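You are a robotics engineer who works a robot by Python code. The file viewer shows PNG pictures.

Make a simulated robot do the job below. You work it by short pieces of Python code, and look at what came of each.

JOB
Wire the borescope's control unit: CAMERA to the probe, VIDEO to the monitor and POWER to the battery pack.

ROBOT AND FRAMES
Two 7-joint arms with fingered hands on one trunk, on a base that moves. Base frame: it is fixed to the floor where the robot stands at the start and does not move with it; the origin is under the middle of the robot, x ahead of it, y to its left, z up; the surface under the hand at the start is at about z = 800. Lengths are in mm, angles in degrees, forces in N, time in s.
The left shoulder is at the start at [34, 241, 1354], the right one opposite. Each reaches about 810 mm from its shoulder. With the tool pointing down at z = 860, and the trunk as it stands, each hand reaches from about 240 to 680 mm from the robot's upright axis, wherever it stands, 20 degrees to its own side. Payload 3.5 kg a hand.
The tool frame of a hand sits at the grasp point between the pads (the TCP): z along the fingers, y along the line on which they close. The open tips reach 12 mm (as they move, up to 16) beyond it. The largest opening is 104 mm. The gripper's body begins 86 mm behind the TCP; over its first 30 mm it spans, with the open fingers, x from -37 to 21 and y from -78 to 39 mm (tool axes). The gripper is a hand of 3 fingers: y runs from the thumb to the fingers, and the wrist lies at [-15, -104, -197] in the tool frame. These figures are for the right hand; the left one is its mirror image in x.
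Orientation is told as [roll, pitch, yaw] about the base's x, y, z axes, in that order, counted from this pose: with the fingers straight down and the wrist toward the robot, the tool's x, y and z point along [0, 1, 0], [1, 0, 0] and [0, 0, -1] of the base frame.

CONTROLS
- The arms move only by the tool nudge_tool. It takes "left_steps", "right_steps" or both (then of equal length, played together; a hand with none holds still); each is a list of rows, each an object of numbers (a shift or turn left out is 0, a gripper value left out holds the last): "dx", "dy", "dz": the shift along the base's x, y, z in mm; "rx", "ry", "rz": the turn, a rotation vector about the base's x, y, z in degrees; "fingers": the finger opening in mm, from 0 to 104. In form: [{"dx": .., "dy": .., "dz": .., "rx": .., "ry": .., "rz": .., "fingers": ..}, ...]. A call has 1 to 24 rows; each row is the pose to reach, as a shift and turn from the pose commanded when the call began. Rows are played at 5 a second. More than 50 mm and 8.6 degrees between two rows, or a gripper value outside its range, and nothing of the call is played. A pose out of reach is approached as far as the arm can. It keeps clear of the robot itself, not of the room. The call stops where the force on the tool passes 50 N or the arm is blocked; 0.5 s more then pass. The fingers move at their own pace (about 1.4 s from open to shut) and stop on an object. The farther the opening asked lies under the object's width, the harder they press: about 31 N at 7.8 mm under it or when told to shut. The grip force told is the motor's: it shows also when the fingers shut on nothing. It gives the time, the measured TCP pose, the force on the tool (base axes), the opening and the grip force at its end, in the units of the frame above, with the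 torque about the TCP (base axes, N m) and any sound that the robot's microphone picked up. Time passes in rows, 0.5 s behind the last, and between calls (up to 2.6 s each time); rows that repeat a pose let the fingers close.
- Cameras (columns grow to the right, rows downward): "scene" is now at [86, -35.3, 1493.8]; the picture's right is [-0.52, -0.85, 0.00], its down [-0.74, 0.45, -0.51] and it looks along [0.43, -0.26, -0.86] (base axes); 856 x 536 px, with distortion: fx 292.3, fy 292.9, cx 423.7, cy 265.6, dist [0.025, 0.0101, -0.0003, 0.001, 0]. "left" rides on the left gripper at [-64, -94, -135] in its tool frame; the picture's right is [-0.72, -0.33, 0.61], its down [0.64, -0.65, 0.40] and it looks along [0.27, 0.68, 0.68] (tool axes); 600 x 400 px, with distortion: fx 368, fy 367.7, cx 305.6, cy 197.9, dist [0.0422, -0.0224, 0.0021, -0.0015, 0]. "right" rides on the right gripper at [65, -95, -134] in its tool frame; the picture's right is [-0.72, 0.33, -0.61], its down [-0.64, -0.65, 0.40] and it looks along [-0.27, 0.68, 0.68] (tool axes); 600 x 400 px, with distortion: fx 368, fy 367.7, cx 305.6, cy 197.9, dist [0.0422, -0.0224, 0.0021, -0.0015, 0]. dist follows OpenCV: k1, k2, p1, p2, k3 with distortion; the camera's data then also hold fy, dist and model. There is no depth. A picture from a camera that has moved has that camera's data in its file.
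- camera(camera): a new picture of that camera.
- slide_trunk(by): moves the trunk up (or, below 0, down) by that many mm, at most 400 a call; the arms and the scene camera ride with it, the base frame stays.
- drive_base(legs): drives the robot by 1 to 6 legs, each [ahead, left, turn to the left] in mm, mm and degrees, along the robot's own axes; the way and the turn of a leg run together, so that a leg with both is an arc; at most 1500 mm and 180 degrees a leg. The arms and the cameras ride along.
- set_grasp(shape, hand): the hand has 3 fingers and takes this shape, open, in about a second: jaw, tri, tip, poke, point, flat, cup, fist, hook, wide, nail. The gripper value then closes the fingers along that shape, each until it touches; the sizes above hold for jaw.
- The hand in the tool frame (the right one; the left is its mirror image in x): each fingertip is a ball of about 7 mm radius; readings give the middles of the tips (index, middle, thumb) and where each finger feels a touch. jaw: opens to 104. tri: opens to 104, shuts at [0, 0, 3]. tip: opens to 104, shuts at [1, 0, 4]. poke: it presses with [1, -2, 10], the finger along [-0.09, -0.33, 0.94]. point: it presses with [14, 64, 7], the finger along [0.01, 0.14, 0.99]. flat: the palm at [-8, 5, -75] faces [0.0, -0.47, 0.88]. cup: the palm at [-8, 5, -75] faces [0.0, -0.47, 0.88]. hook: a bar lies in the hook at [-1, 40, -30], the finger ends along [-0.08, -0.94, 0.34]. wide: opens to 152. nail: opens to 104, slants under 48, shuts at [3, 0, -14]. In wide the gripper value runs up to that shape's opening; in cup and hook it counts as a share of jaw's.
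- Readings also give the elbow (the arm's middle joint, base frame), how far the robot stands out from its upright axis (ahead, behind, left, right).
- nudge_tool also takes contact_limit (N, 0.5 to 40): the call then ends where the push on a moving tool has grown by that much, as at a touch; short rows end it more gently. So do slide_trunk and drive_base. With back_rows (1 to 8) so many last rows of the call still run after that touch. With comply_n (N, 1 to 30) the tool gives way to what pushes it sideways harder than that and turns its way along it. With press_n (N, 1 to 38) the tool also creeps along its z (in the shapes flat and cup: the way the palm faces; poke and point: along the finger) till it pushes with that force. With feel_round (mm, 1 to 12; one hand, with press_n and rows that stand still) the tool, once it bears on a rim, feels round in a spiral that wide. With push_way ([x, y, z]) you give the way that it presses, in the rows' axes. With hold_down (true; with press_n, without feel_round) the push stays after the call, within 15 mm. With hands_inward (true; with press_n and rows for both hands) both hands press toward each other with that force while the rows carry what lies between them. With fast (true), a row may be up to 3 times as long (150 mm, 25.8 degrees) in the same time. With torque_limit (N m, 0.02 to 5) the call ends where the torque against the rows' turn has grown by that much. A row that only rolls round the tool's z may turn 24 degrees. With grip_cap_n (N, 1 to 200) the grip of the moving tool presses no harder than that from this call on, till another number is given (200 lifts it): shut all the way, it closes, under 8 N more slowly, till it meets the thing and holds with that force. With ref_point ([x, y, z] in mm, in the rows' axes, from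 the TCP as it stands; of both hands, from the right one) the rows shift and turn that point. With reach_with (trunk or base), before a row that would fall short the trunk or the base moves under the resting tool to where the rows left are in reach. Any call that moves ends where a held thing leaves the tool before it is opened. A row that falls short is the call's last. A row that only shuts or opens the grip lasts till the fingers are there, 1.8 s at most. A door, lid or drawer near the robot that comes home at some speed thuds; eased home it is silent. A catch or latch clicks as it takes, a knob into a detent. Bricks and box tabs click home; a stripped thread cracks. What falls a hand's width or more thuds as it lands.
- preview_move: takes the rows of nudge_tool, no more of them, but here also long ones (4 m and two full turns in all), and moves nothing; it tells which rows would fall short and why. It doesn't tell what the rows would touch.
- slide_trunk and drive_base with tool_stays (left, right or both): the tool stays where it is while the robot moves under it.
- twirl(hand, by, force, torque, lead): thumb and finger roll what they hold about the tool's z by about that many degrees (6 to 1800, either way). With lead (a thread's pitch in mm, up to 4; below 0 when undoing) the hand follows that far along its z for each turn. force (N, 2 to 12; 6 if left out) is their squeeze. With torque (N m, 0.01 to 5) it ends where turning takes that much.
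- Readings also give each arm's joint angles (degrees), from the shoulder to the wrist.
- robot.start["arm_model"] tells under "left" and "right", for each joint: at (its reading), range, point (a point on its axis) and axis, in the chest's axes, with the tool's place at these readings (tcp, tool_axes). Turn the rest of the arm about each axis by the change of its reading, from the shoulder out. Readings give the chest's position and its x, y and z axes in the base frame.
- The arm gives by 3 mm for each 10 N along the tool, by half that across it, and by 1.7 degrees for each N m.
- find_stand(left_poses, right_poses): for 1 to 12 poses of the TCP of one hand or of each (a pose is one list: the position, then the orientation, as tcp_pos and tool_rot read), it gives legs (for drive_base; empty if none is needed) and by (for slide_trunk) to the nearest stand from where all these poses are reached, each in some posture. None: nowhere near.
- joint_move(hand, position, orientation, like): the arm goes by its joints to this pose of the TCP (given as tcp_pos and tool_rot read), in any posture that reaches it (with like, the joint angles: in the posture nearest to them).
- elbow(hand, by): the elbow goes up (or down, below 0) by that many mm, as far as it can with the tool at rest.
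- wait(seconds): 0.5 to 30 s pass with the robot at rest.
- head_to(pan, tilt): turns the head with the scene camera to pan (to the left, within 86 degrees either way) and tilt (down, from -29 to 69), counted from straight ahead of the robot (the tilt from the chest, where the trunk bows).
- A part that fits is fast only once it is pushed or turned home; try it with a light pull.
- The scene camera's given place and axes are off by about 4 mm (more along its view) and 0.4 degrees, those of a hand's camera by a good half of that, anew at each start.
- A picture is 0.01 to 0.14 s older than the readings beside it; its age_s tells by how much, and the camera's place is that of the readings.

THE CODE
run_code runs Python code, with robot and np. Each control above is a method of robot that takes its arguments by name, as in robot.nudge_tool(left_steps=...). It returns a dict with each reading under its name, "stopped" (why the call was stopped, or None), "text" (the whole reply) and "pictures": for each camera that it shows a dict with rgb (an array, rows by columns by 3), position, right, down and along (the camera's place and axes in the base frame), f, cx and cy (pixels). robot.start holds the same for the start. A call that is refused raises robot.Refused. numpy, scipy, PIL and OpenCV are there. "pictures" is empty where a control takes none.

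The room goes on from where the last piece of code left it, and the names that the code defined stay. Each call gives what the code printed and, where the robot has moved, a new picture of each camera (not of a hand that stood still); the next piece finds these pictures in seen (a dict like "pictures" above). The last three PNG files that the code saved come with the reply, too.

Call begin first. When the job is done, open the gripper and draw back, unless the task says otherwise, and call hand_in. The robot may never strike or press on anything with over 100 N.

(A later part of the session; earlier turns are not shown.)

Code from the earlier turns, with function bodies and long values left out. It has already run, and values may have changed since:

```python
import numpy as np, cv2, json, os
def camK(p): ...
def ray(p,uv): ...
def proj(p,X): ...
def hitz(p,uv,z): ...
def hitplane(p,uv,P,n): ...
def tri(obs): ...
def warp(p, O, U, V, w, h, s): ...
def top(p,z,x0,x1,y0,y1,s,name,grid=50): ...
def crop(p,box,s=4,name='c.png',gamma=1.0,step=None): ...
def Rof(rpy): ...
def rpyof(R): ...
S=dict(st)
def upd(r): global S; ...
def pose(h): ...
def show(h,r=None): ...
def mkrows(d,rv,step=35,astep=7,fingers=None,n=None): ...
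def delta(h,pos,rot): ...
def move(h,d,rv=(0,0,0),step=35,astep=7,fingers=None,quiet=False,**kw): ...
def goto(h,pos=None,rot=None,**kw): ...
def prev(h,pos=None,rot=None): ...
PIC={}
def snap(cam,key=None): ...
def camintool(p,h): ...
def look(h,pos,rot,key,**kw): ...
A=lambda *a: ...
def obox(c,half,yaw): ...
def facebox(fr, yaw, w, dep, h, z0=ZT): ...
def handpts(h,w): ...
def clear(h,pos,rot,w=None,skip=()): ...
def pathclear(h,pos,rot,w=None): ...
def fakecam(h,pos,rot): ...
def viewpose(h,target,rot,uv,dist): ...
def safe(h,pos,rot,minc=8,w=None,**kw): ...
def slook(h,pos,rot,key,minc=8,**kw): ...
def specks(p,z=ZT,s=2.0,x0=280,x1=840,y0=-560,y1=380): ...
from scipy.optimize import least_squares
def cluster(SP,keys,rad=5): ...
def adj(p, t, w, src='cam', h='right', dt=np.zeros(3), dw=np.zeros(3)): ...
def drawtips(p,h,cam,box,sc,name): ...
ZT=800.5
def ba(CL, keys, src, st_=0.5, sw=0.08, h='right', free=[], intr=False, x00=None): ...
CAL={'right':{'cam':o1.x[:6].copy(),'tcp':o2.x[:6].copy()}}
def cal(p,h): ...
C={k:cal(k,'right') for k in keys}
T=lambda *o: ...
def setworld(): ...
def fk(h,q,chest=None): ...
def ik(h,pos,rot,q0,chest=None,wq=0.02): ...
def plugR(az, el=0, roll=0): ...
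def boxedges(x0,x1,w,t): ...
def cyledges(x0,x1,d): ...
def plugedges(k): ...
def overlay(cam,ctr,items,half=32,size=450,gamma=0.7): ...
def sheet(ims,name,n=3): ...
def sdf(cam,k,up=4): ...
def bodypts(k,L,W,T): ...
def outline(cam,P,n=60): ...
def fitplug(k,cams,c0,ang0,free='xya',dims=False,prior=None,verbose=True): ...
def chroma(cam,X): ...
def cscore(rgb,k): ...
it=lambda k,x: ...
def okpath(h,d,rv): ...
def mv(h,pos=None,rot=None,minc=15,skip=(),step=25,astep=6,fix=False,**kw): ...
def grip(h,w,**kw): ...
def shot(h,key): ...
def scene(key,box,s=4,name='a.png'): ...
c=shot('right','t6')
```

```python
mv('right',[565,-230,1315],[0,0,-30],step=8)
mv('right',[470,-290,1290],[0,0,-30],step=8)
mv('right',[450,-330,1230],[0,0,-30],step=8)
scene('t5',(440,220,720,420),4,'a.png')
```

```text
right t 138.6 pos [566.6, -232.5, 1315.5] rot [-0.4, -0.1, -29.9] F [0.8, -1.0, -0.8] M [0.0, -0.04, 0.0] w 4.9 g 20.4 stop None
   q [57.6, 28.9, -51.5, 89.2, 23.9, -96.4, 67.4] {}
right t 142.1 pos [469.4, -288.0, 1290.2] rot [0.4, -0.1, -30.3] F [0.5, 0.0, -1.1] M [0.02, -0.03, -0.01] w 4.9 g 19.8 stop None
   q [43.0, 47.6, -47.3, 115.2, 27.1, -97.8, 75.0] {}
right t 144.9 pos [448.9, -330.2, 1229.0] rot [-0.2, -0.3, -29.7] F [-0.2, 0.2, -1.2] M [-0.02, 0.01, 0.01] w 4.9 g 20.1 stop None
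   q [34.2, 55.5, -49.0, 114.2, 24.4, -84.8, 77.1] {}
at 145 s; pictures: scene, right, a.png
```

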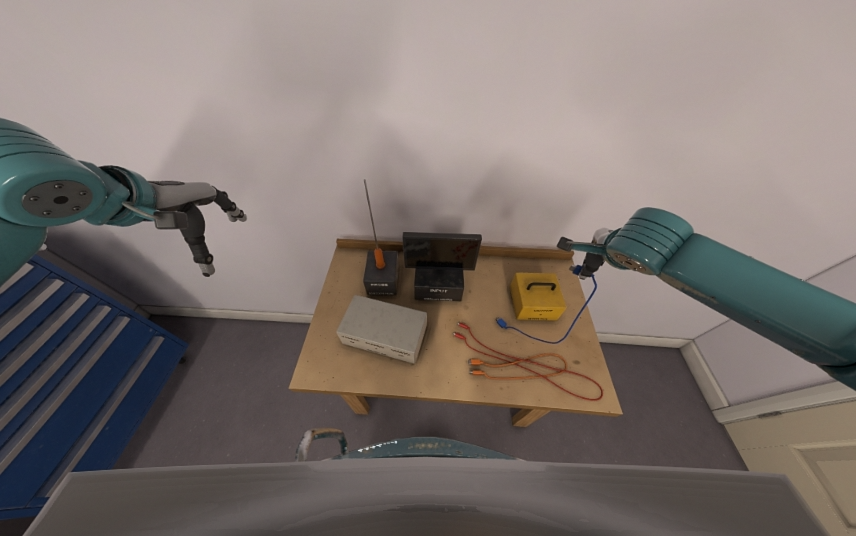

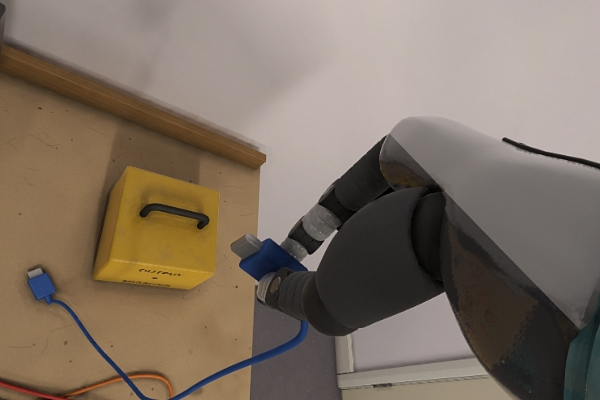

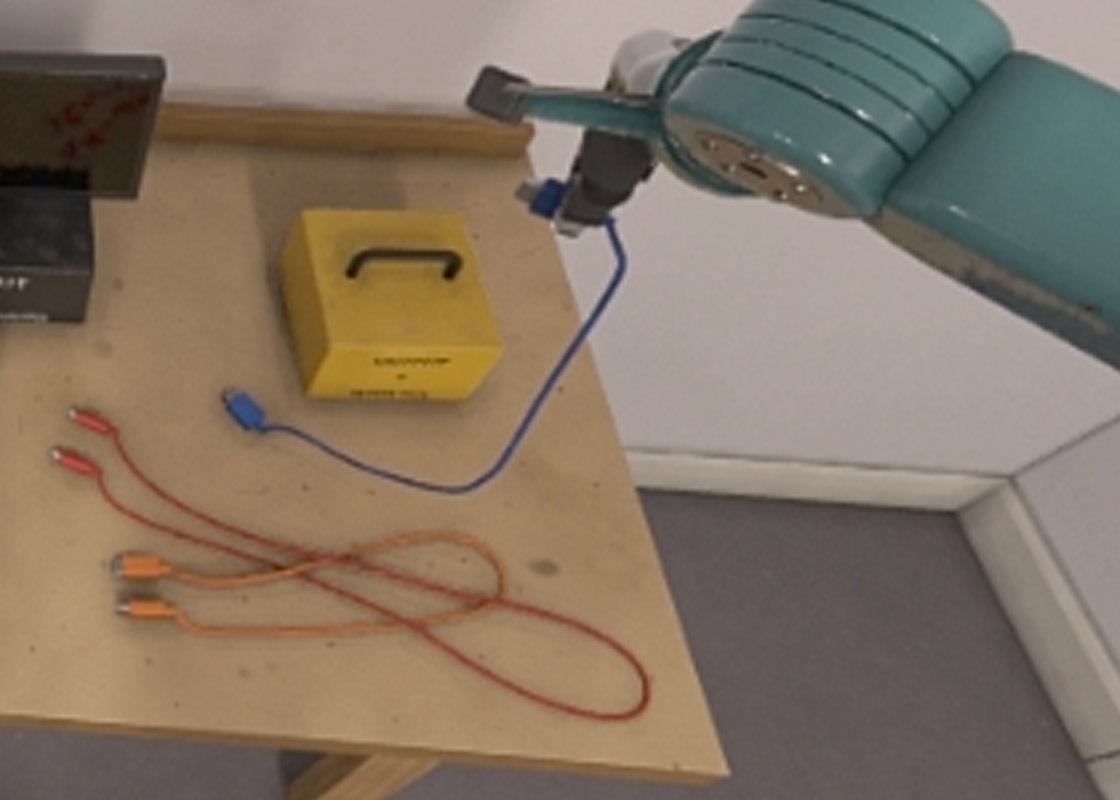

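```python
mv('right',[490,-400,1215],[0,0,-20],step=10)
r=upd(robot.slide_trunk(by=-80)); show('right')
mv('right',[505,-455,1120],[0,0,-20],step=10)
r=upd(robot.slide_trunk(by=-100)); show('right')
scene('t5',(440,220,720,420),4,'a.png'); print(S['chest position'])
```

```text
right t 147.0 pos [490.7, -400.4, 1214.1] rot [-0.3, 0.4, -20.1] F [-0.2, 0.1, -0.4] M [-0.04, 0.0, -0.01] w 4.9 g 19.5 stop None
   q [35.5, 60.0, -47.0, 98.3, 34.7, -64.2, 57.2] {}
right t 148.8 pos [489.9, -400.1, 1135.8] rot [-0.3, 0.3, -20.2] F [0.3, 0.4, -0.2] M [-0.03, -0.03, -0.02] w 4.9 g 20.3 stop None
right t 150.5 pos [505.4, -453.3, 1119.6] rot [0.5, -0.1, -20.1] F [-0.3, 1.2, 0.0] M [-0.02, 0.0, -0.02] w 4.9 g 20.0 stop None
   q [24.6, 52.7, -25.9, 87.1, 34.5, -60.8, 38.6] {}
right t 152.3 pos [505.1, -454.5, 1019.7] rot [0.3, 0.0, -20.1] F [-1.0, 0.1, 0.3] M [0.04, -0.03, -0.01] w 4.9 g 20.3 stop None
[9.2, 0.4, 1389.9]
at 152 s; pictures: scene, right, left, a.png
```

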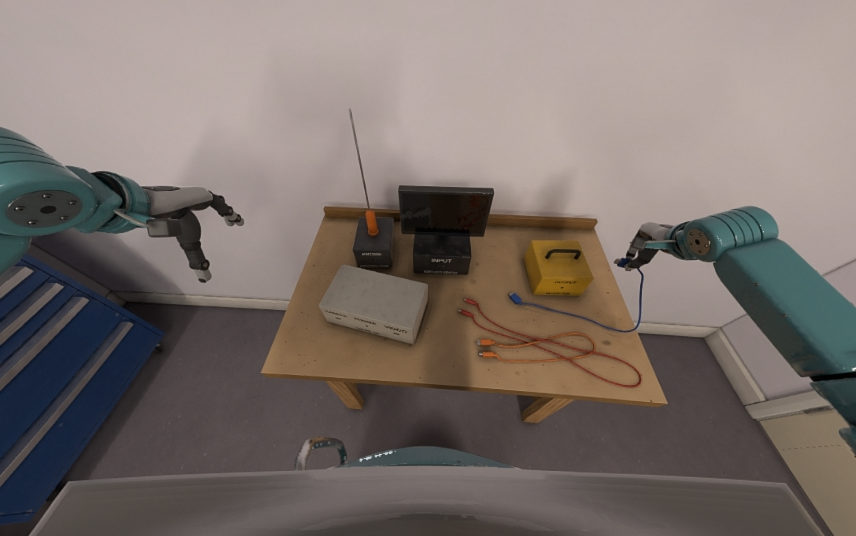

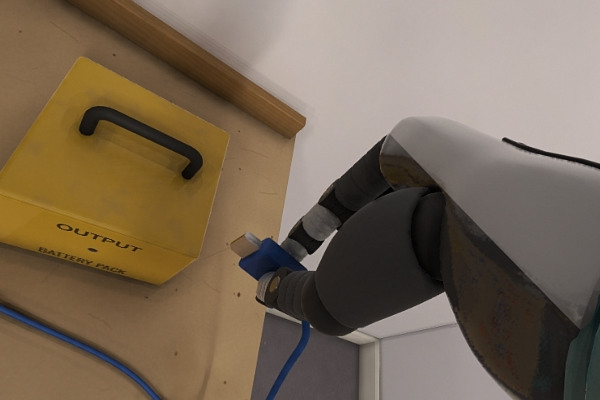

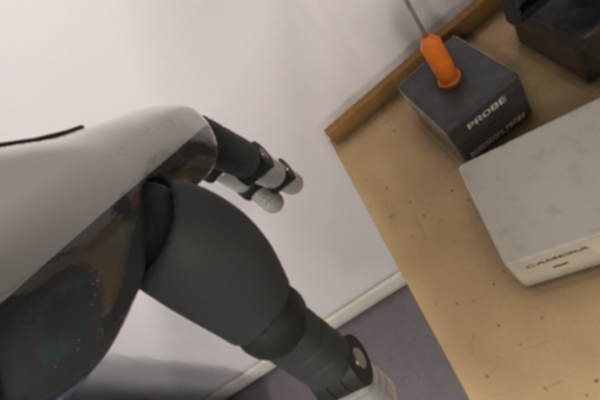

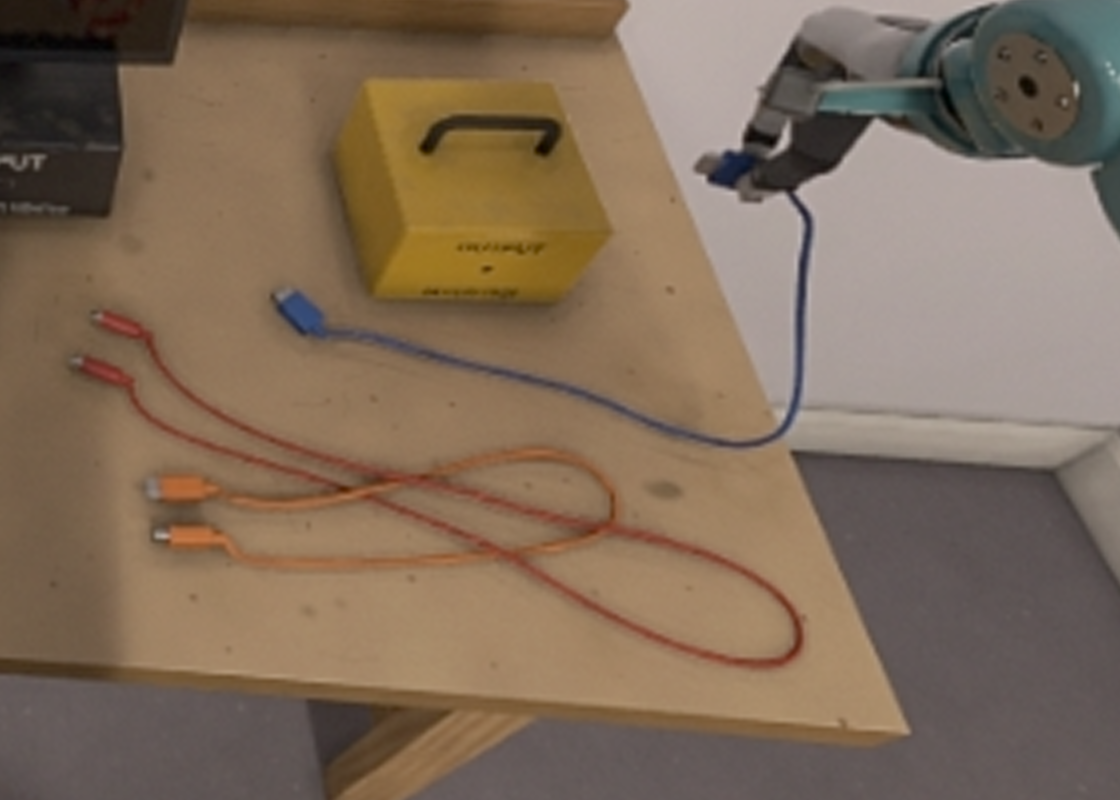

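```python
mv('right',[480,-420,1010],[0,0,-20],step=10)
r=upd(robot.slide_trunk(by=-60)); show('right')
mv('right',[475,-350,930],[0,0,-15],step=10)
r=upd(robot.slide_trunk(by=-60)); show('right'); print(S['chest position'])
mv('right',[478,-275,830],[0,0,-15],step=10,minc=10)
scene('t5',(440,220,720,420),4,'a.png')
```

```text
right t 153.7 pos [478.3, -420.0, 1009.7] rot [0.3, 0.0, -20.0] F [-0.1, -0.9, -0.5] M [0.0, -0.01, 0.01] w 4.9 g 20.0 stop None
   q [13.9, 47.0, -14.2, 98.6, 26.3, -67.7, 39.4] {}
right t 155.1 pos [480.0, -421.0, 950.6] rot [-0.1, -0.2, -20.2] F [-0.6, -0.5, 0.3] M [0.01, 0.0, 0.04] w 4.9 g 20.0 stop None
right t 157.1 pos [476.3, -348.4, 928.4] rot [-0.1, 0.0, -14.7] F [-0.4, 0.4, -0.5] M [-0.03, 0.01, 0.0] w 4.9 g 19.5 stop None
   q [11.6, 35.7, -12.9, 104.4, 17.1, -71.8, 35.0] {}
right t 158.5 pos [476.2, -349.5, 870.3] rot [0.0, 0.0, -14.7] F [-0.9, -0.3, 0.3] M [0.02, 0.01, 0.01] w 4.9 g 19.6 stop None
[29.3, 1.6, 1270.5]
right t 160.8 pos [477.9, -274.5, 829.0] rot [0.0, 0.1, -14.7] F [-0.6, -0.3, -0.4] M [-0.02, 0.0, 0.01] w 4.9 g 19.8 stop None
   q [10.6, 20.9, -14.5, 103.4, 2.1, -72.1, 34.2] {'table': 17.5}
at 161 s; pictures: scene, right, left, a.png
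```

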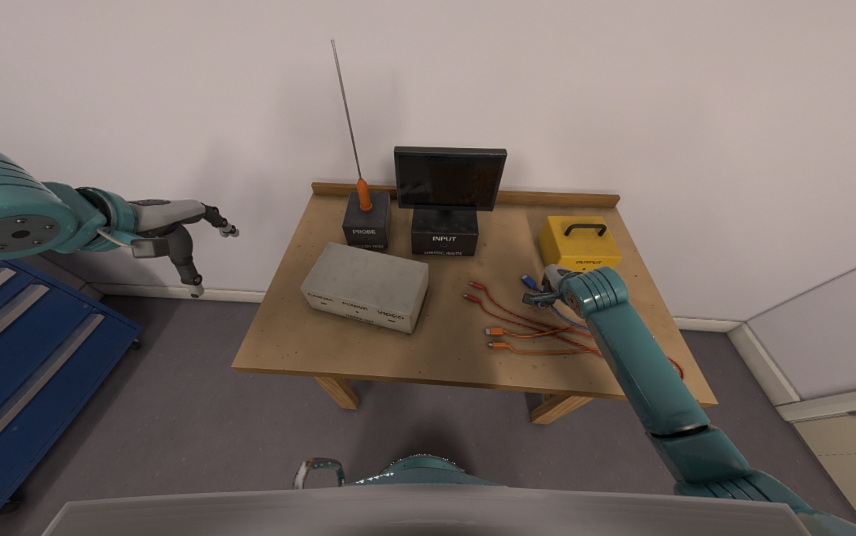

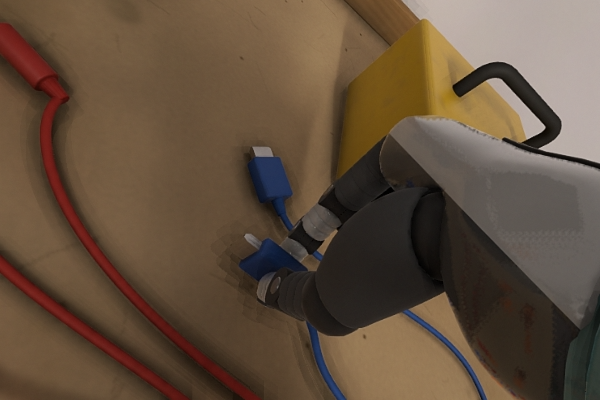

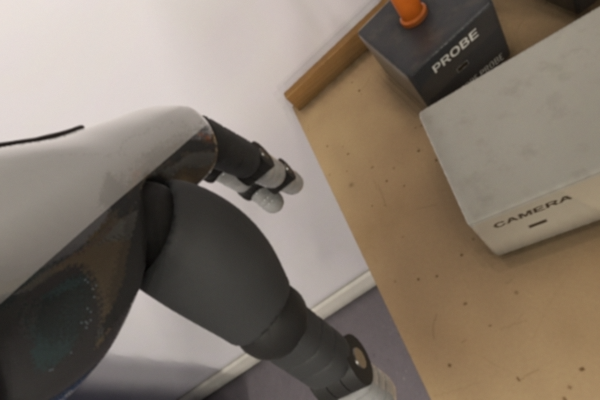

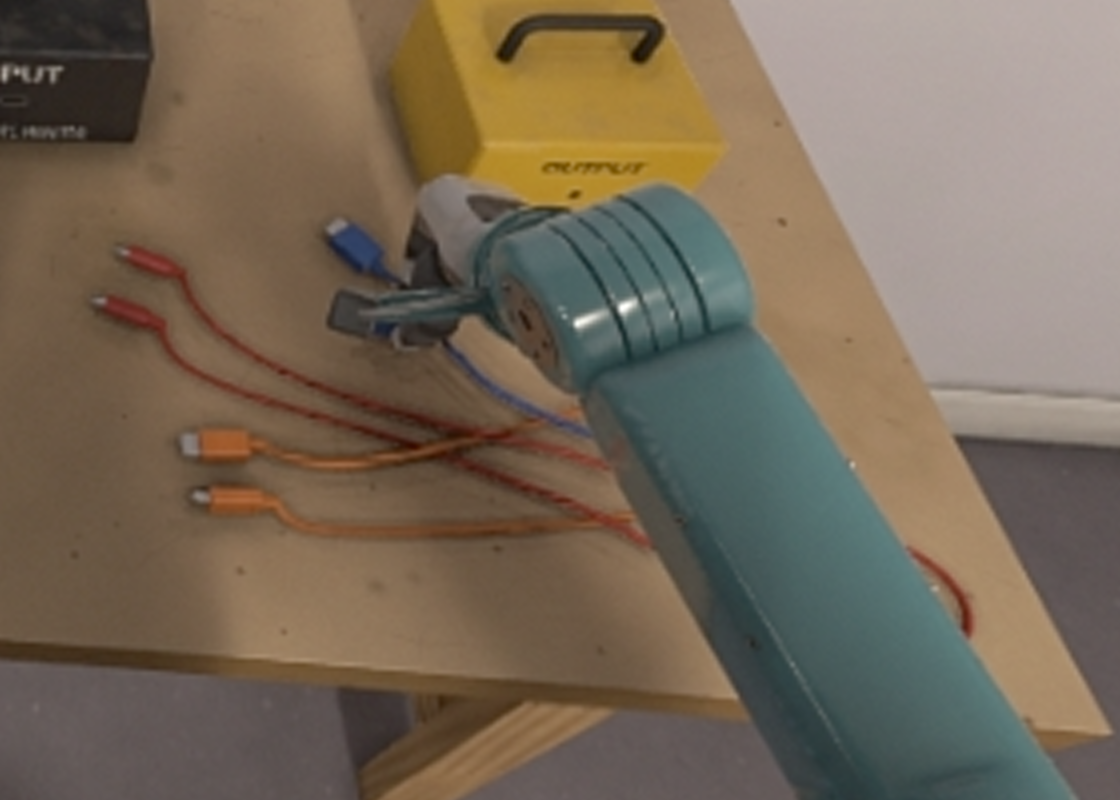

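```python
r=move('right',[0,0,-15],step=3,contact_limit=2)
grip('right',28)
move('right',[0,0,60],step=15)
mv('right',[420,-260,930],[0,0,0])
c=shot('right','r17'); top(c,ZT+3,300,620,-560,-60,2.6,'a.png')
mv('right',[425,-175,850],[0,0,0])
c=shot('right','r18')
xO1=fitplug('O',[c,C['r17']],A(411,-165,ZT+4.5),[90,0,0])
xO2=fitplug('O',[c,C['r17']],A(377,-164,ZT+8),[90,0,90])
sheet([overlay(c,xO1[:3],it('O',xO1),size=600),overlay(c,xO1[:3],[],size=600)],'b.png',2)
```

```text
right t 162.7 pos [477.0, -274.5, 815.0] rot [0.0, 0.1, -14.7] F [-0.4, 0.2, 1.0] M [0.01, 0.01, -0.03] w 4.6 g 19.8 stop stopped in row 5 (right hand): the force on the tool changed by as much as was asked; the commanded pose now lies on the row's line, as far along as the tool got
right t 164.6 pos [477.1, -274.6, 814.7] rot [0.0, 0.1, -14.7] F [0.6, -1.3, 0.3] M [-0.02, 0.02, -0.01] w 26.9 g 0.1 stop None
   tips [[0.5, 22.3, 4.6], [-9.1, -3.8, -48.0], [-0.2, -22.0, 3.4]] None
right t 165.7 pos [478.9, -275.0, 874.6] rot [0.2, 0.1, -14.8] F [-0.5, 0.3, -0.1] M [-0.04, -0.03, 0.01] w 26.9 g 0.1 stop None
right t 166.9 pos [418.1, -260.2, 929.8] rot [-0.1, 0.1, -0.2] F [-0.6, 0.1, -0.4] M [-0.02, 0.0, 0.0] w 26.9 g 0.0 stop None
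   q [6.6, 29.2, -9.7, 129.1, 17.1, -87.7, 25.1] {}
right t 168.8 pos [424.0, -174.1, 850.8] rot [-0.2, 0.2, -0.2] F [0.3, -0.1, -0.4] M [0.0, -0.01, 0.01] w 26.9 g 0.1 stop None
   q [6.2, 17.7, -24.1, 116.9, -0.8, -78.1, 29.9] {'table': 37.5}
O c [ 409.05 -163.8   805.  ] az,el,roll [90.18  0.    0.  ] dims [28. 16.  9.] med|r| 0.54
O c [ 375.35 -164.51  808.5 ] az,el,roll [88.65  0.   90.  ] dims [28. 16.  9.] med|r| 0.39
at 169 s; pictures: scene, right, a.png, b.png
```

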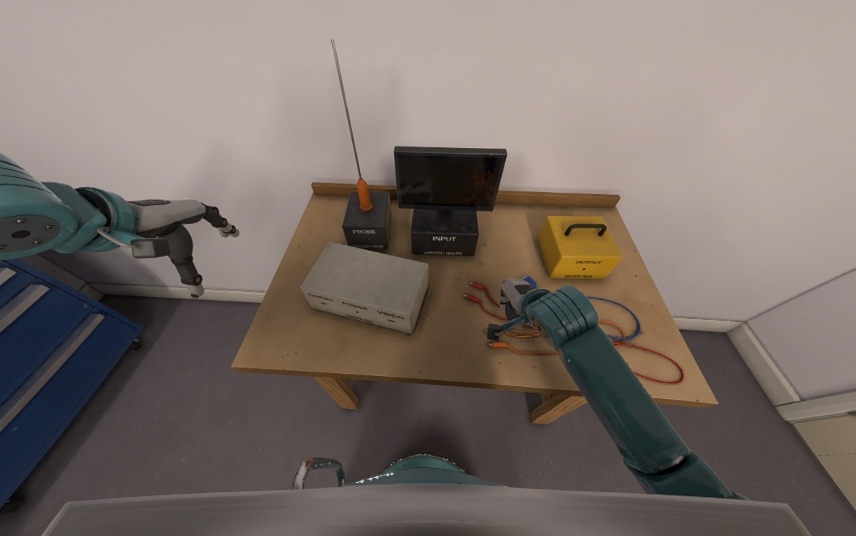

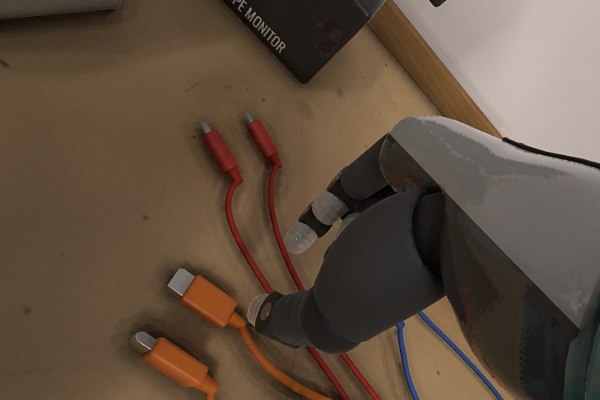

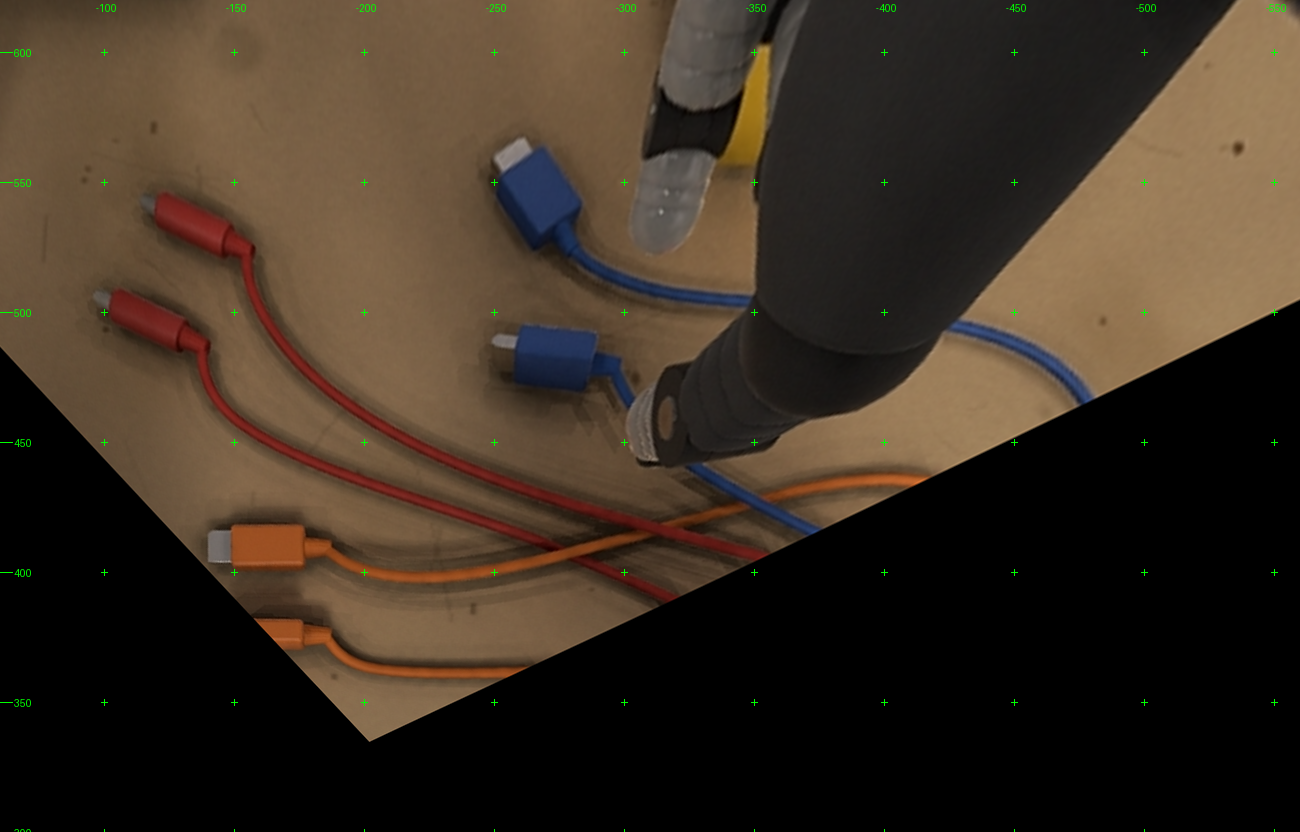

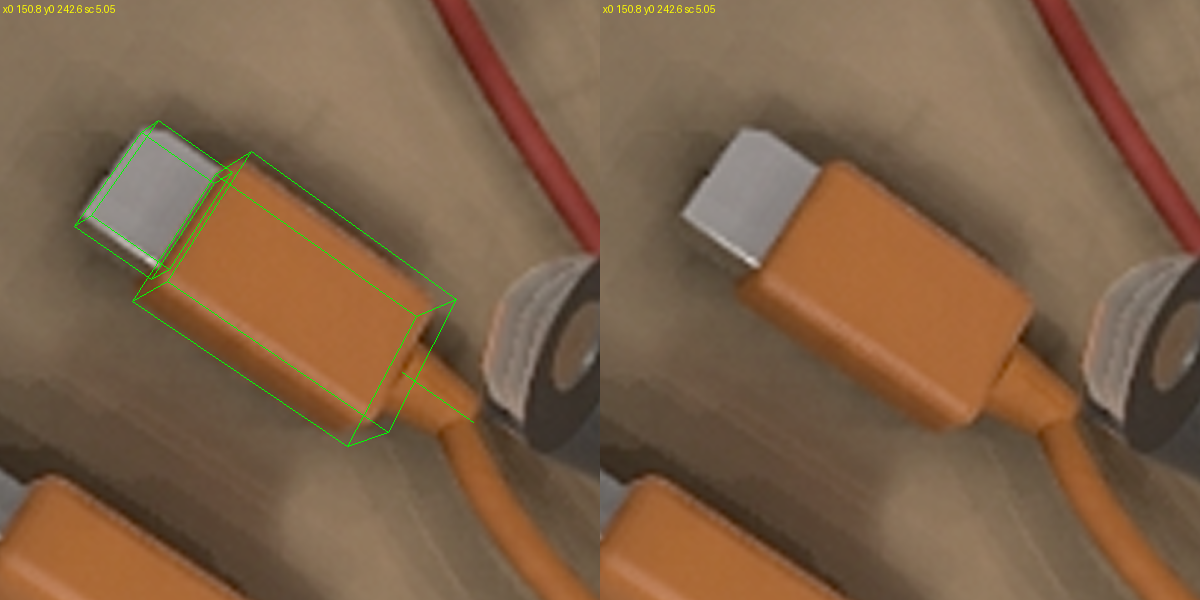

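```python
mv('right',[400,-330,980],[0,0,0])
upd(robot.set_grasp(shape='tip',hand='left')); grip('left',20)
mv('left',[380,290,900],[0,0,-25]); shot('left','l2')
mv('left',[350,200,850],[0,-10,-45]); shot('left','l3')
mv('left',[350,150,950],[0,0,-30])
mv('left',[345,20,870],[0,0,-20]); shot('left','l4')
mv('left',[400,-40,950],[0,0,-40]); shot('left','l5')
mv('left',[520,-80,900],[0,0,-30]); shot('left','l6')
sheet([PIC[k]['rgb'] for k in('l2','l3','l4','l5','l6')],'a.png',2)
```

```text
right t 171.6 pos [399.2, -331.3, 979.9] rot [0.1, -0.2, 0.2] F [-0.1, -0.5, 0.3] M [0.0, -0.02, 0.0] w 26.9 g 0.2 stop None
   q [2.6, 39.5, 6.6, 133.3, 34.4, -89.6, 21.6] {'table': 38.7}
left t 174.9 pos [419.6, 329.7, 1050.4] rot [-0.1, 0.0, 0.0] F [0.6, -0.3, -0.1] M [0.03, -0.03, 0.0] w 14.6 g 0.1 stop None
   tips [[0.1, 16.3, 4.0], [9.7, -4.0, -47.3], [0.7, -18.3, 2.3]] None
left t 176.7 pos [380.4, 291.3, 899.2] rot [0.1, 0.2, -24.8] F [-0.1, 0.3, -0.6] M [-0.01, 0.0, 0.01] w 15.2 g 0.1 stop None
   q [0.9, 65.6, -20.8, 125.7, 43.6, -50.8, 20.6] {}
left t 178.7 pos [348.3, 199.9, 851.2] rot [0.1, -10.3, -45.2] F [-0.6, -0.3, -0.1] M [-0.01, -0.02, 0.01] w 15.2 g 0.1 stop None
   q [0.4, 57.9, -33.9, 122.4, 41.2, -33.1, 0.7] {'table': 35.8}
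left t 180.6 pos [350.9, 149.3, 950.2] rot [0.2, -0.1, -30.2] F [0.0, -0.1, 0.9] M [-0.04, 0.0, 0.02] w 15.2 g 0.1 stop None
   q [15.7, 41.1, -33.2, 140.3, 29.0, -83.3, 25.8] {'table': 37.0}
left t 182.6 pos [346.0, 19.0, 867.9] rot [0.1, 0.5, -20.2] F [-0.1, -0.5, 0.5] M [0.02, -0.01, 0.01] w 15.2 g 0.0 stop None
   q [14.2, 15.0, -53.3, 121.0, -4.6, -84.6, 36.4] {'cu': 22.5}
left t 184.5 pos [399.6, -36.4, 950.9] rot [-0.4, 0.0, -39.7] F [-0.6, -0.1, 0.6] M [-0.01, 0.02, 0.01] w 15.2 g 0.0 stop None
   q [35.1, 8.6, -52.3, 114.0, 19.0, -88.5, 22.9] {'cu': 19.8}
left t 186.7 pos [520.6, -80.9, 900.0] rot [0.6, -0.1, -30.2] F [0.0, 0.4, -0.3] M [-0.02, -0.04, 0.0] w 15.2 g 0.0 stop None
   q [48.2, -2.5, -56.0, 74.8, 17.8, -68.7, 27.0] {}
at 187 s; pictures: scene, right, left, a.png
```

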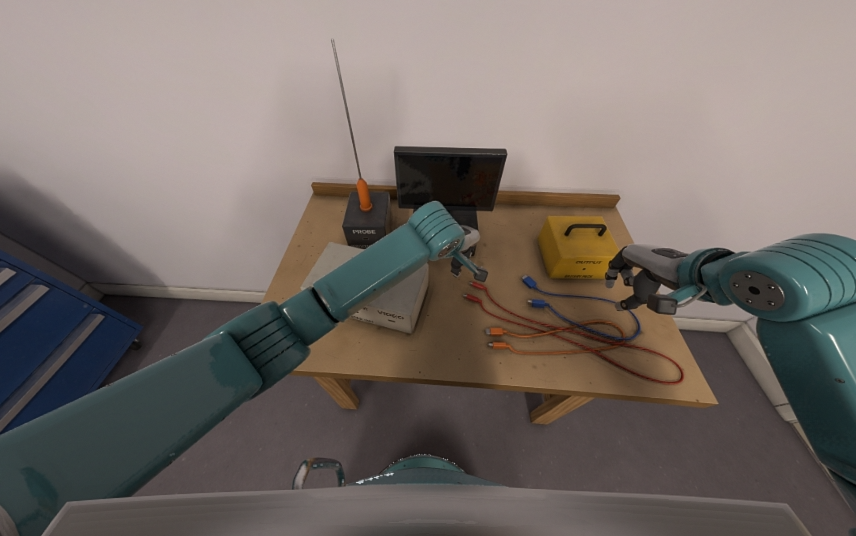

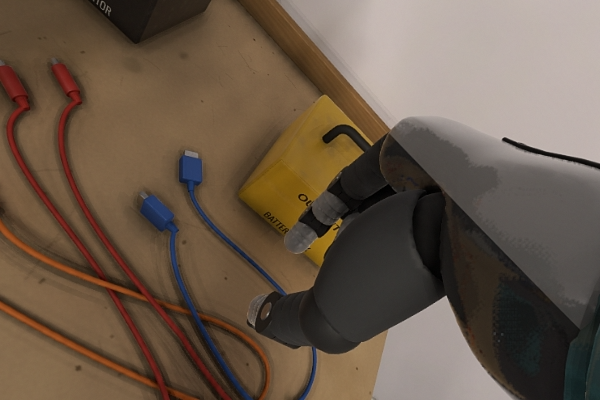

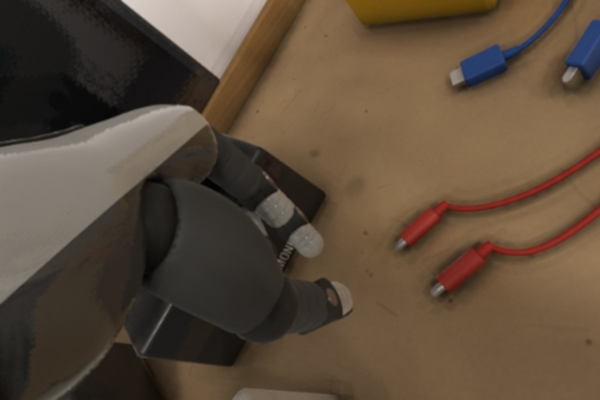

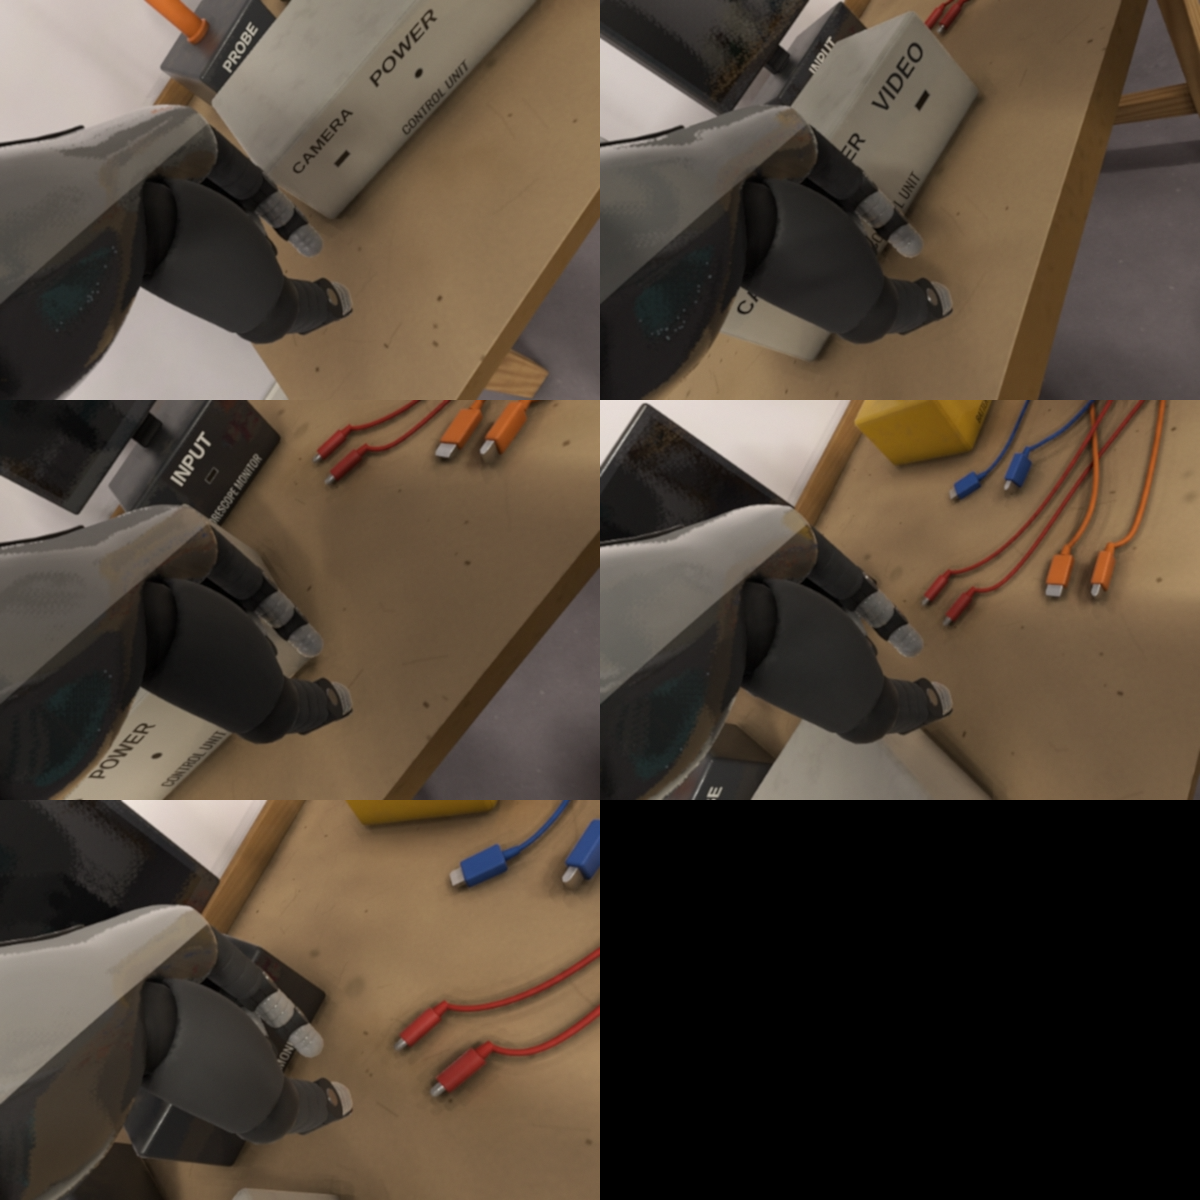

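```python
HND=lambda k:'left' if k[0]=='l' else 'right'
xm=(CAL['right']['cam']+CAL['right']['tcp'])/2
CAL['right']={'cam':xm,'tcp':xm}; CAL['left']={'cam':np.zeros(6),'tcp':np.zeros(6)}
def raw(k):
    h=HND(k); p=PIC[k]; a=adj(p,np.zeros(3),np.zeros(3),'cam',h); b=adj(p,np.zeros(3),np.zeros(3),'tcp',h); q=dict(a)
    for n in('position','right','down','along'): q[n]=(a[n]+b[n])/2
    return q
def faceaxes(az):
    a=np.radians(az); return A(np.cos(a),np.sin(a),0),A(np.sin(a),-np.cos(a),0),A(0,0,-1)   # into, right, down
def faceview(cam,X,az,w=50,h=30,s=8):
    n,u,v=faceaxes(az); return warp(cam,np.array(X)-u*w/2-v*h/2,u,v,w,h,s)
def portpix(cam,X,az,size):
    n,u,v=faceaxes(az); s=8; W,H=44,26
    g=faceview(cam,X,az,W,H,s).astype(np.float32).mean(2)
    w,h=size; yy,xx=np.mgrid[-int((h/2+2)*s):int((h/2+2)*s)+1,-int((w/2+2)*s):int((w/2+2)*s)+1]/s
    ins=((np.abs(xx)<w/2)&(np.abs(yy)<h/2)) if w!=h else (np.hypot(xx,yy)<w/2)
    out=((np.abs(xx)<w/2+1.0)&(np.abs(yy)<h/2+1.0)) if w!=h else (np.hypot(xx,yy)<w/2+1.0)
    t=(out&~ins)/np.sum(out&~ins)-ins/ins.sum()
    r=cv2.filter2D(g,-1,t.astype(np.float32),borderType=cv2.BORDER_REPLICATE)
    r[:5*s]=r[-5*s:]=0; r[:,:10*s]=r[:,-10*s:]=0
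    j,i=np.unravel_index(r.argmax(),r.shape)
    P=np.array(X)+u*(i/s-W/2)+v*(j/s-H/2)
    return proj(cam,P)[0],P,float(r.max())
PORT={'CAMERA':(A(455,221,846),-15,(13,5.5)),'POWER':(A(434,144,846),-15,(6.2,6.2)),'VIDEO':(A(414,67,846),-15,(15,5.5)),'INPUT':(A(634,-54,846),-2,(15,5.5)),'PROBE':(A(658,152,848),0,(13,5.5)),'OUTPUT':(A(560,-391,846),-2,(6.2,6.2))}
VIS={'CAMERA':['r8','r9','l2','l1'],'POWER':['r8','l2','l4','r10'],'VIDEO':['r10','r11','l3'],'INPUT':['r4','r12','r13','l4','r15','l0'],'PROBE':['r10','l0','r15','l1'],'OUTPUT':['r0','r6','r7']}
ims=[]
for n,ks in VIS.items():
    row=[]
    for k in ks:
        c=cal(k,HND(k)); uv,P,sc=portpix(c,*PORT[n]); print(n,k,uv,P,round(sc,1))
        im=(255*(faceview(c,P,PORT[n][1],30,20,7)/255.)**0.6).astype(np.uint8); cv2.drawMarker(im,(105,70),(0,255,0),cv2.MARKER_CROSS,10); row.append(im)
    ims+=row+[np.zeros_like(row[0])]*(6-len(row))
sheet(ims,'a.png',6)
```

```text
CAMERA r8 [241.05  56.45] [454.77 220.15 846.5 ] 37.8
CAMERA r9 [303.8  155.19] [455. 221. 846.] 47.8
CAMERA l2 [341.71 158.15] [455.42 222.57 850.62] 42.8
CAMERA l1 [555.9  256.01] [452.28 210.86 838.88] 0.4
POWER r8 [289.16 151.7 ] [434.03 144.12 846.38] 61.1
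POWER l2 [418.29  72.67] [434.97 147.62 850.  ] 55.2
POWER l4 [156.24 355.34] [432.29 137.6  851.38] 53.2
POWER r10 [136.58  13.3 ] [432.77 139.41 849.5 ] 45.1
VIDEO r10 [150.52  85.21] [413.74  66.03 846.75] 49.5
VIDEO r11 [272.35  -6.84] [413.94  66.76 845.12] 22.5
VIDEO l3 [321.9   99.98] [414.32  68.21 847.  ] 52.0
INPUT r4 [296.4  128.27] [634.08 -51.75 840.25] 36.9
INPUT r12 [251.74 150.48] [634.04 -52.88 842.88] 59.4
INPUT r13 [309.47 171.17] [634.17 -49.   843.38] 37.8
INPUT l4 [211.23  75.08] [633.95 -55.37 846.12] 21.6
INPUT r15 [213.39 173.95] [634.11 -50.75 839.12] 22.5
INPUT l0 [420.36 118.49] [634.04 -52.88 844.5 ] 12.1
PROBE r10 [291.09  28.64] [658.   154.25 842.38] 18.0
PROBE l0 [293.52 211.43] [658.   152.38 845.38] 8.8
PROBE r15 [165.03  48.27] [658.   157.   840.12] 8.3
PROBE l1 [483.32 131.23] [658.   152.75 847.25] 4.4
OUTPUT r0 [262.29 195.22] [ 560.05 -389.5   838.25] 36.2
OUTPUT r6 [423.77 377.23] [ 559.79 -397.    844.62] 49.4
OUTPUT r7 [432.82 348.81] [ 559.74 -398.37  842.5 ] 53.9
at 187 s; pictures: a.png
```

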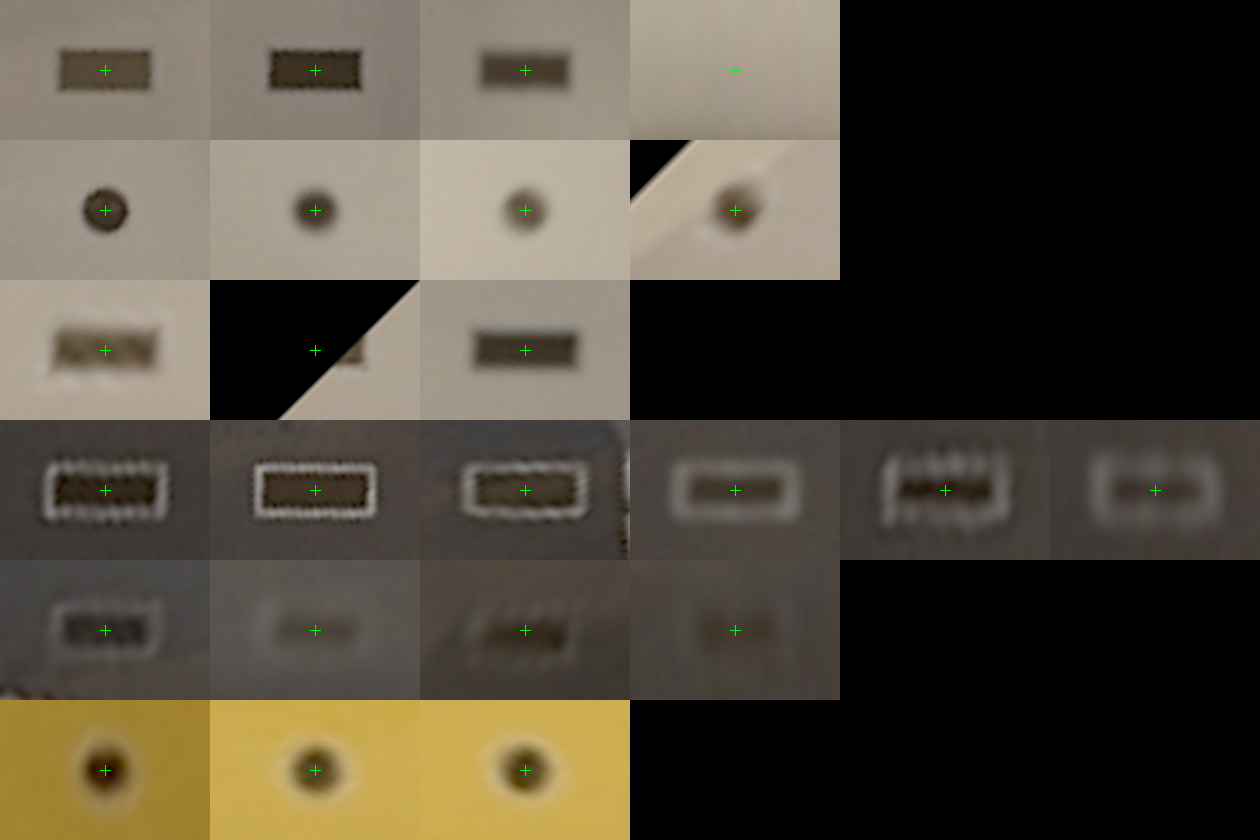

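```python
VIS['CAMERA'].remove('l1'); VIS['VIDEO'].remove('r11'); VIS['PROBE'].remove('l1')
FREE={n:[(k,portpix(cal(k,HND(k)),*PORT[n])[0]) for k in ks] for n,ks in VIS.items()}
from scipy.sparse import lil_matrix
def ba2(CL,keys,FREE,st_=0.5,sw=0.07):
    n=len(keys); m=len(CL); names=list(FREE); RW={k:raw(k) for k in keys}
    x0=np.r_[CAL['right']['cam'],CAL['left']['cam'],np.zeros(6*n),np.concatenate([np.mean([o[1] for o in c],0)[:2] for c in CL]),np.ravel([PORT[f][0] for f in names])]
    ob={k:([(j,o[2]) for j,c in enumerate(CL) for o in c if o[0]==k]+[(m+j,uv) for j,f in enumerate(names) for kk,uv in FREE[f] if kk==k]) for k in keys}
    b=12+6*n
    def cams(x): return {k:adj(RW[k],*(np.split(x[:6] if k[0]=='r' else x[6:12],2)),'cam',HND(k),x[12+6*i:15+6*i],x[15+6*i:18+6*i]) for i,k in enumerate(keys)}
    def res(x):
        P=np.r_[np.c_[x[b:b+2*m].reshape(-1,2),np.full(m,ZT)],x[b+2*m:].reshape(-1,3)]; r=[]; cs=cams(x)
        for k in keys:
            if ob[k]: r.append(((proj(cs[k],P[[j for j,_ in ob[k]]])-np.array([u for _,u in ob[k]]))/0.35).ravel())
        e=x[12:b].reshape(n,6)
        return np.concatenate(r+[(e[:,:3]/st_).ravel(),(e[:,3:]/sw).ravel(),x[:3]/5,x[3:6]/0.5,x[6:9]/5,x[9:12]/0.5])
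    o=least_squares(res,x0,loss='soft_l1',max_nfev=40); Cv=np.sqrt(np.diag(np.linalg.inv(o.jac.T@o.jac)))
    print('cost',round(o.cost,1),'n',len(o.fun),len(o.x),'R',o.x[:6],'L',o.x[6:12],'sd',Cv[:12])
    o.cams=cams(o.x); o.free=dict(zip(names,o.x[b+2*m:].reshape(-1,3))); o.specks=np.c_[o.x[b:b+2*m].reshape(-1,2),np.full(m,ZT)]
    for j,f in enumerate(names): print(f,o.free[f],Cv[b+2*m+3*j:b+2*m+3*j+3])
    o.per=dict(zip(keys,o.x[12:b].reshape(n,6))); return o
keys=['r%d'%i for i in [4,3,1,2,10,5,0,6,7,8,9,11,12,13,14,15,16,17,18]]+['l6','l5','l4','l3','l2','l0']
SP={k:specks(cal(k,HND(k)),ZT) for k in keys}
CL=cluster(SP,keys,4.5); print(len(CL),sum(len(c) for c in CL),sum(o[0][0]=='l' for c in CL for o in c))
ob_=ba2(CL,keys,FREE)
CAL['right']={'cam':ob_.x[:6],'tcp':ob_.x[:6]}; CAL['left']={'cam':ob_.x[6:12],'tcp':ob_.x[6:12]}
SP={k:specks(ob_.cams[k],ZT) for k in keys}
CL=cluster(SP,keys,2.5); print(len(CL),sum(len(c) for c in CL),sum(o[0][0]=='l' for c in CL for o in c))
ob_=ba2(CL,keys,FREE)
for k in keys: print(k,ob_.per[k])
```

```text
42 190 35
cost 40.4 n 584 264 R [ 5.06 -0.67 -6.4  -0.07 -0.22 -0.13] L [ 0.23  0.9  -2.32  0.2  -0.19  0.11] sd [0.43 0.42 0.39 0.06 0.05 0.05 0.66 0.7  0.54 0.1  0.1  0.07]
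CAMERA [457.38 221.98 845.55] [0.74 0.58 0.3 ]
POWER [436.12 145.05 845.49] [0.57 0.53 0.24]
VIDEO [414.71  68.05 845.59] [0.55 0.58 0.38]
INPUT [630.12 -52.82 845.42] [0.6  0.61 0.33]
PROBE [653.9  152.5  845.61] [1.5  1.23 1.3 ]
OUTPUT [ 554.44 -387.92  845.86] [0.79 0.83 0.53]
41 194 39
cost 40.0 n 592 262 R [ 5.06 -0.71 -6.36 -0.07 -0.22 -0.13] L [ 0.14  0.93 -2.28  0.19 -0.2   0.11] sd [0.43 0.41 0.39 0.06 0.05 0.05 0.61 0.62 0.52 0.08 0.09 0.07]
CAMERA [457.44 222.01 845.55] [0.73 0.57 0.29]
POWER [436.16 145.08 845.49] [0.56 0.53 0.24]
VIDEO [414.73  68.07 845.6 ] [0.54 0.57 0.38]
INPUT [630.12 -52.8  845.41] [0.59 0.6  0.31]
PROBE [653.87 152.5  845.6 ] [1.47 1.2  1.27]
OUTPUT [ 554.48 -387.94  845.71] [0.76 0.83 0.48]
r4 [ 0.29  0.18  0.52  0.02 -0.07  0.01]
r3 [ 0.01 -0.44  0.11 -0.04 -0.01 -0.04]
r1 [ 0.43 -0.13 -0.09 -0.02  0.   -0.01]
r2 [ 0.11  0.91 -0.54  0.03  0.02 -0.01]
r10 [-0.39  0.03  0.27  0.03  0.02  0.01]
r5 [ 0.48 -0.31 -0.05 -0.01 -0.01  0.01]
r0 [-0.02 -0.21  0.01 -0.02 -0.   -0.02]
r6 [ 0.1   0.09 -0.06  0.01 -0.    0.01]
r7 [ 0.71  0.26  0.82 -0.01 -0.03  0.05]
r8 [ 0.19  0.12 -0.31  0.02  0.07  0.03]
r9 [ 0.35  0.04 -0.06 -0.01 -0.02 -0.01]
r11 [-0.31 -0.35 -0.19 -0.01  0.01 -0.03]
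r12 [ 0.01  0.75 -0.15  0.03  0.02  0.06]
r13 [-0.2  -0.3  -0.34 -0.04  0.02 -0.01]
r14 [-0.47  0.16 -0.01  0.01  0.02  0.04]
r15 [-0.06 -0.2   0.01 -0.04  0.01 -0.02]
r16 [-0.66  0.8   0.65 -0.02  0.03 -0.  ]
r17 [-0.46 -0.07  0.12 -0.   -0.05 -0.03]
r18 [ 0.16 -0.55  0.17 -0.02 -0.01 -0.01]
l6 [-0.22 -0.37 -0.12 -0.02  0.03 -0.03]
l5 [ 0.07 -0.06 -0.39  0.01  0.01  0.02]
l4 [-0.26  0.8  -0.09  0.02  0.02  0.03]
l3 [ 0.34 -0.19  0.3  -0.01 -0.03 -0.01]
l2 [-0.39 -0.14  0.17 -0.01  0.02 -0.03]
l0 [ 0.14  0.25  0.18  0.03 -0.04  0.01]
at 187 s; pictures: none, as the robot has not moved
```

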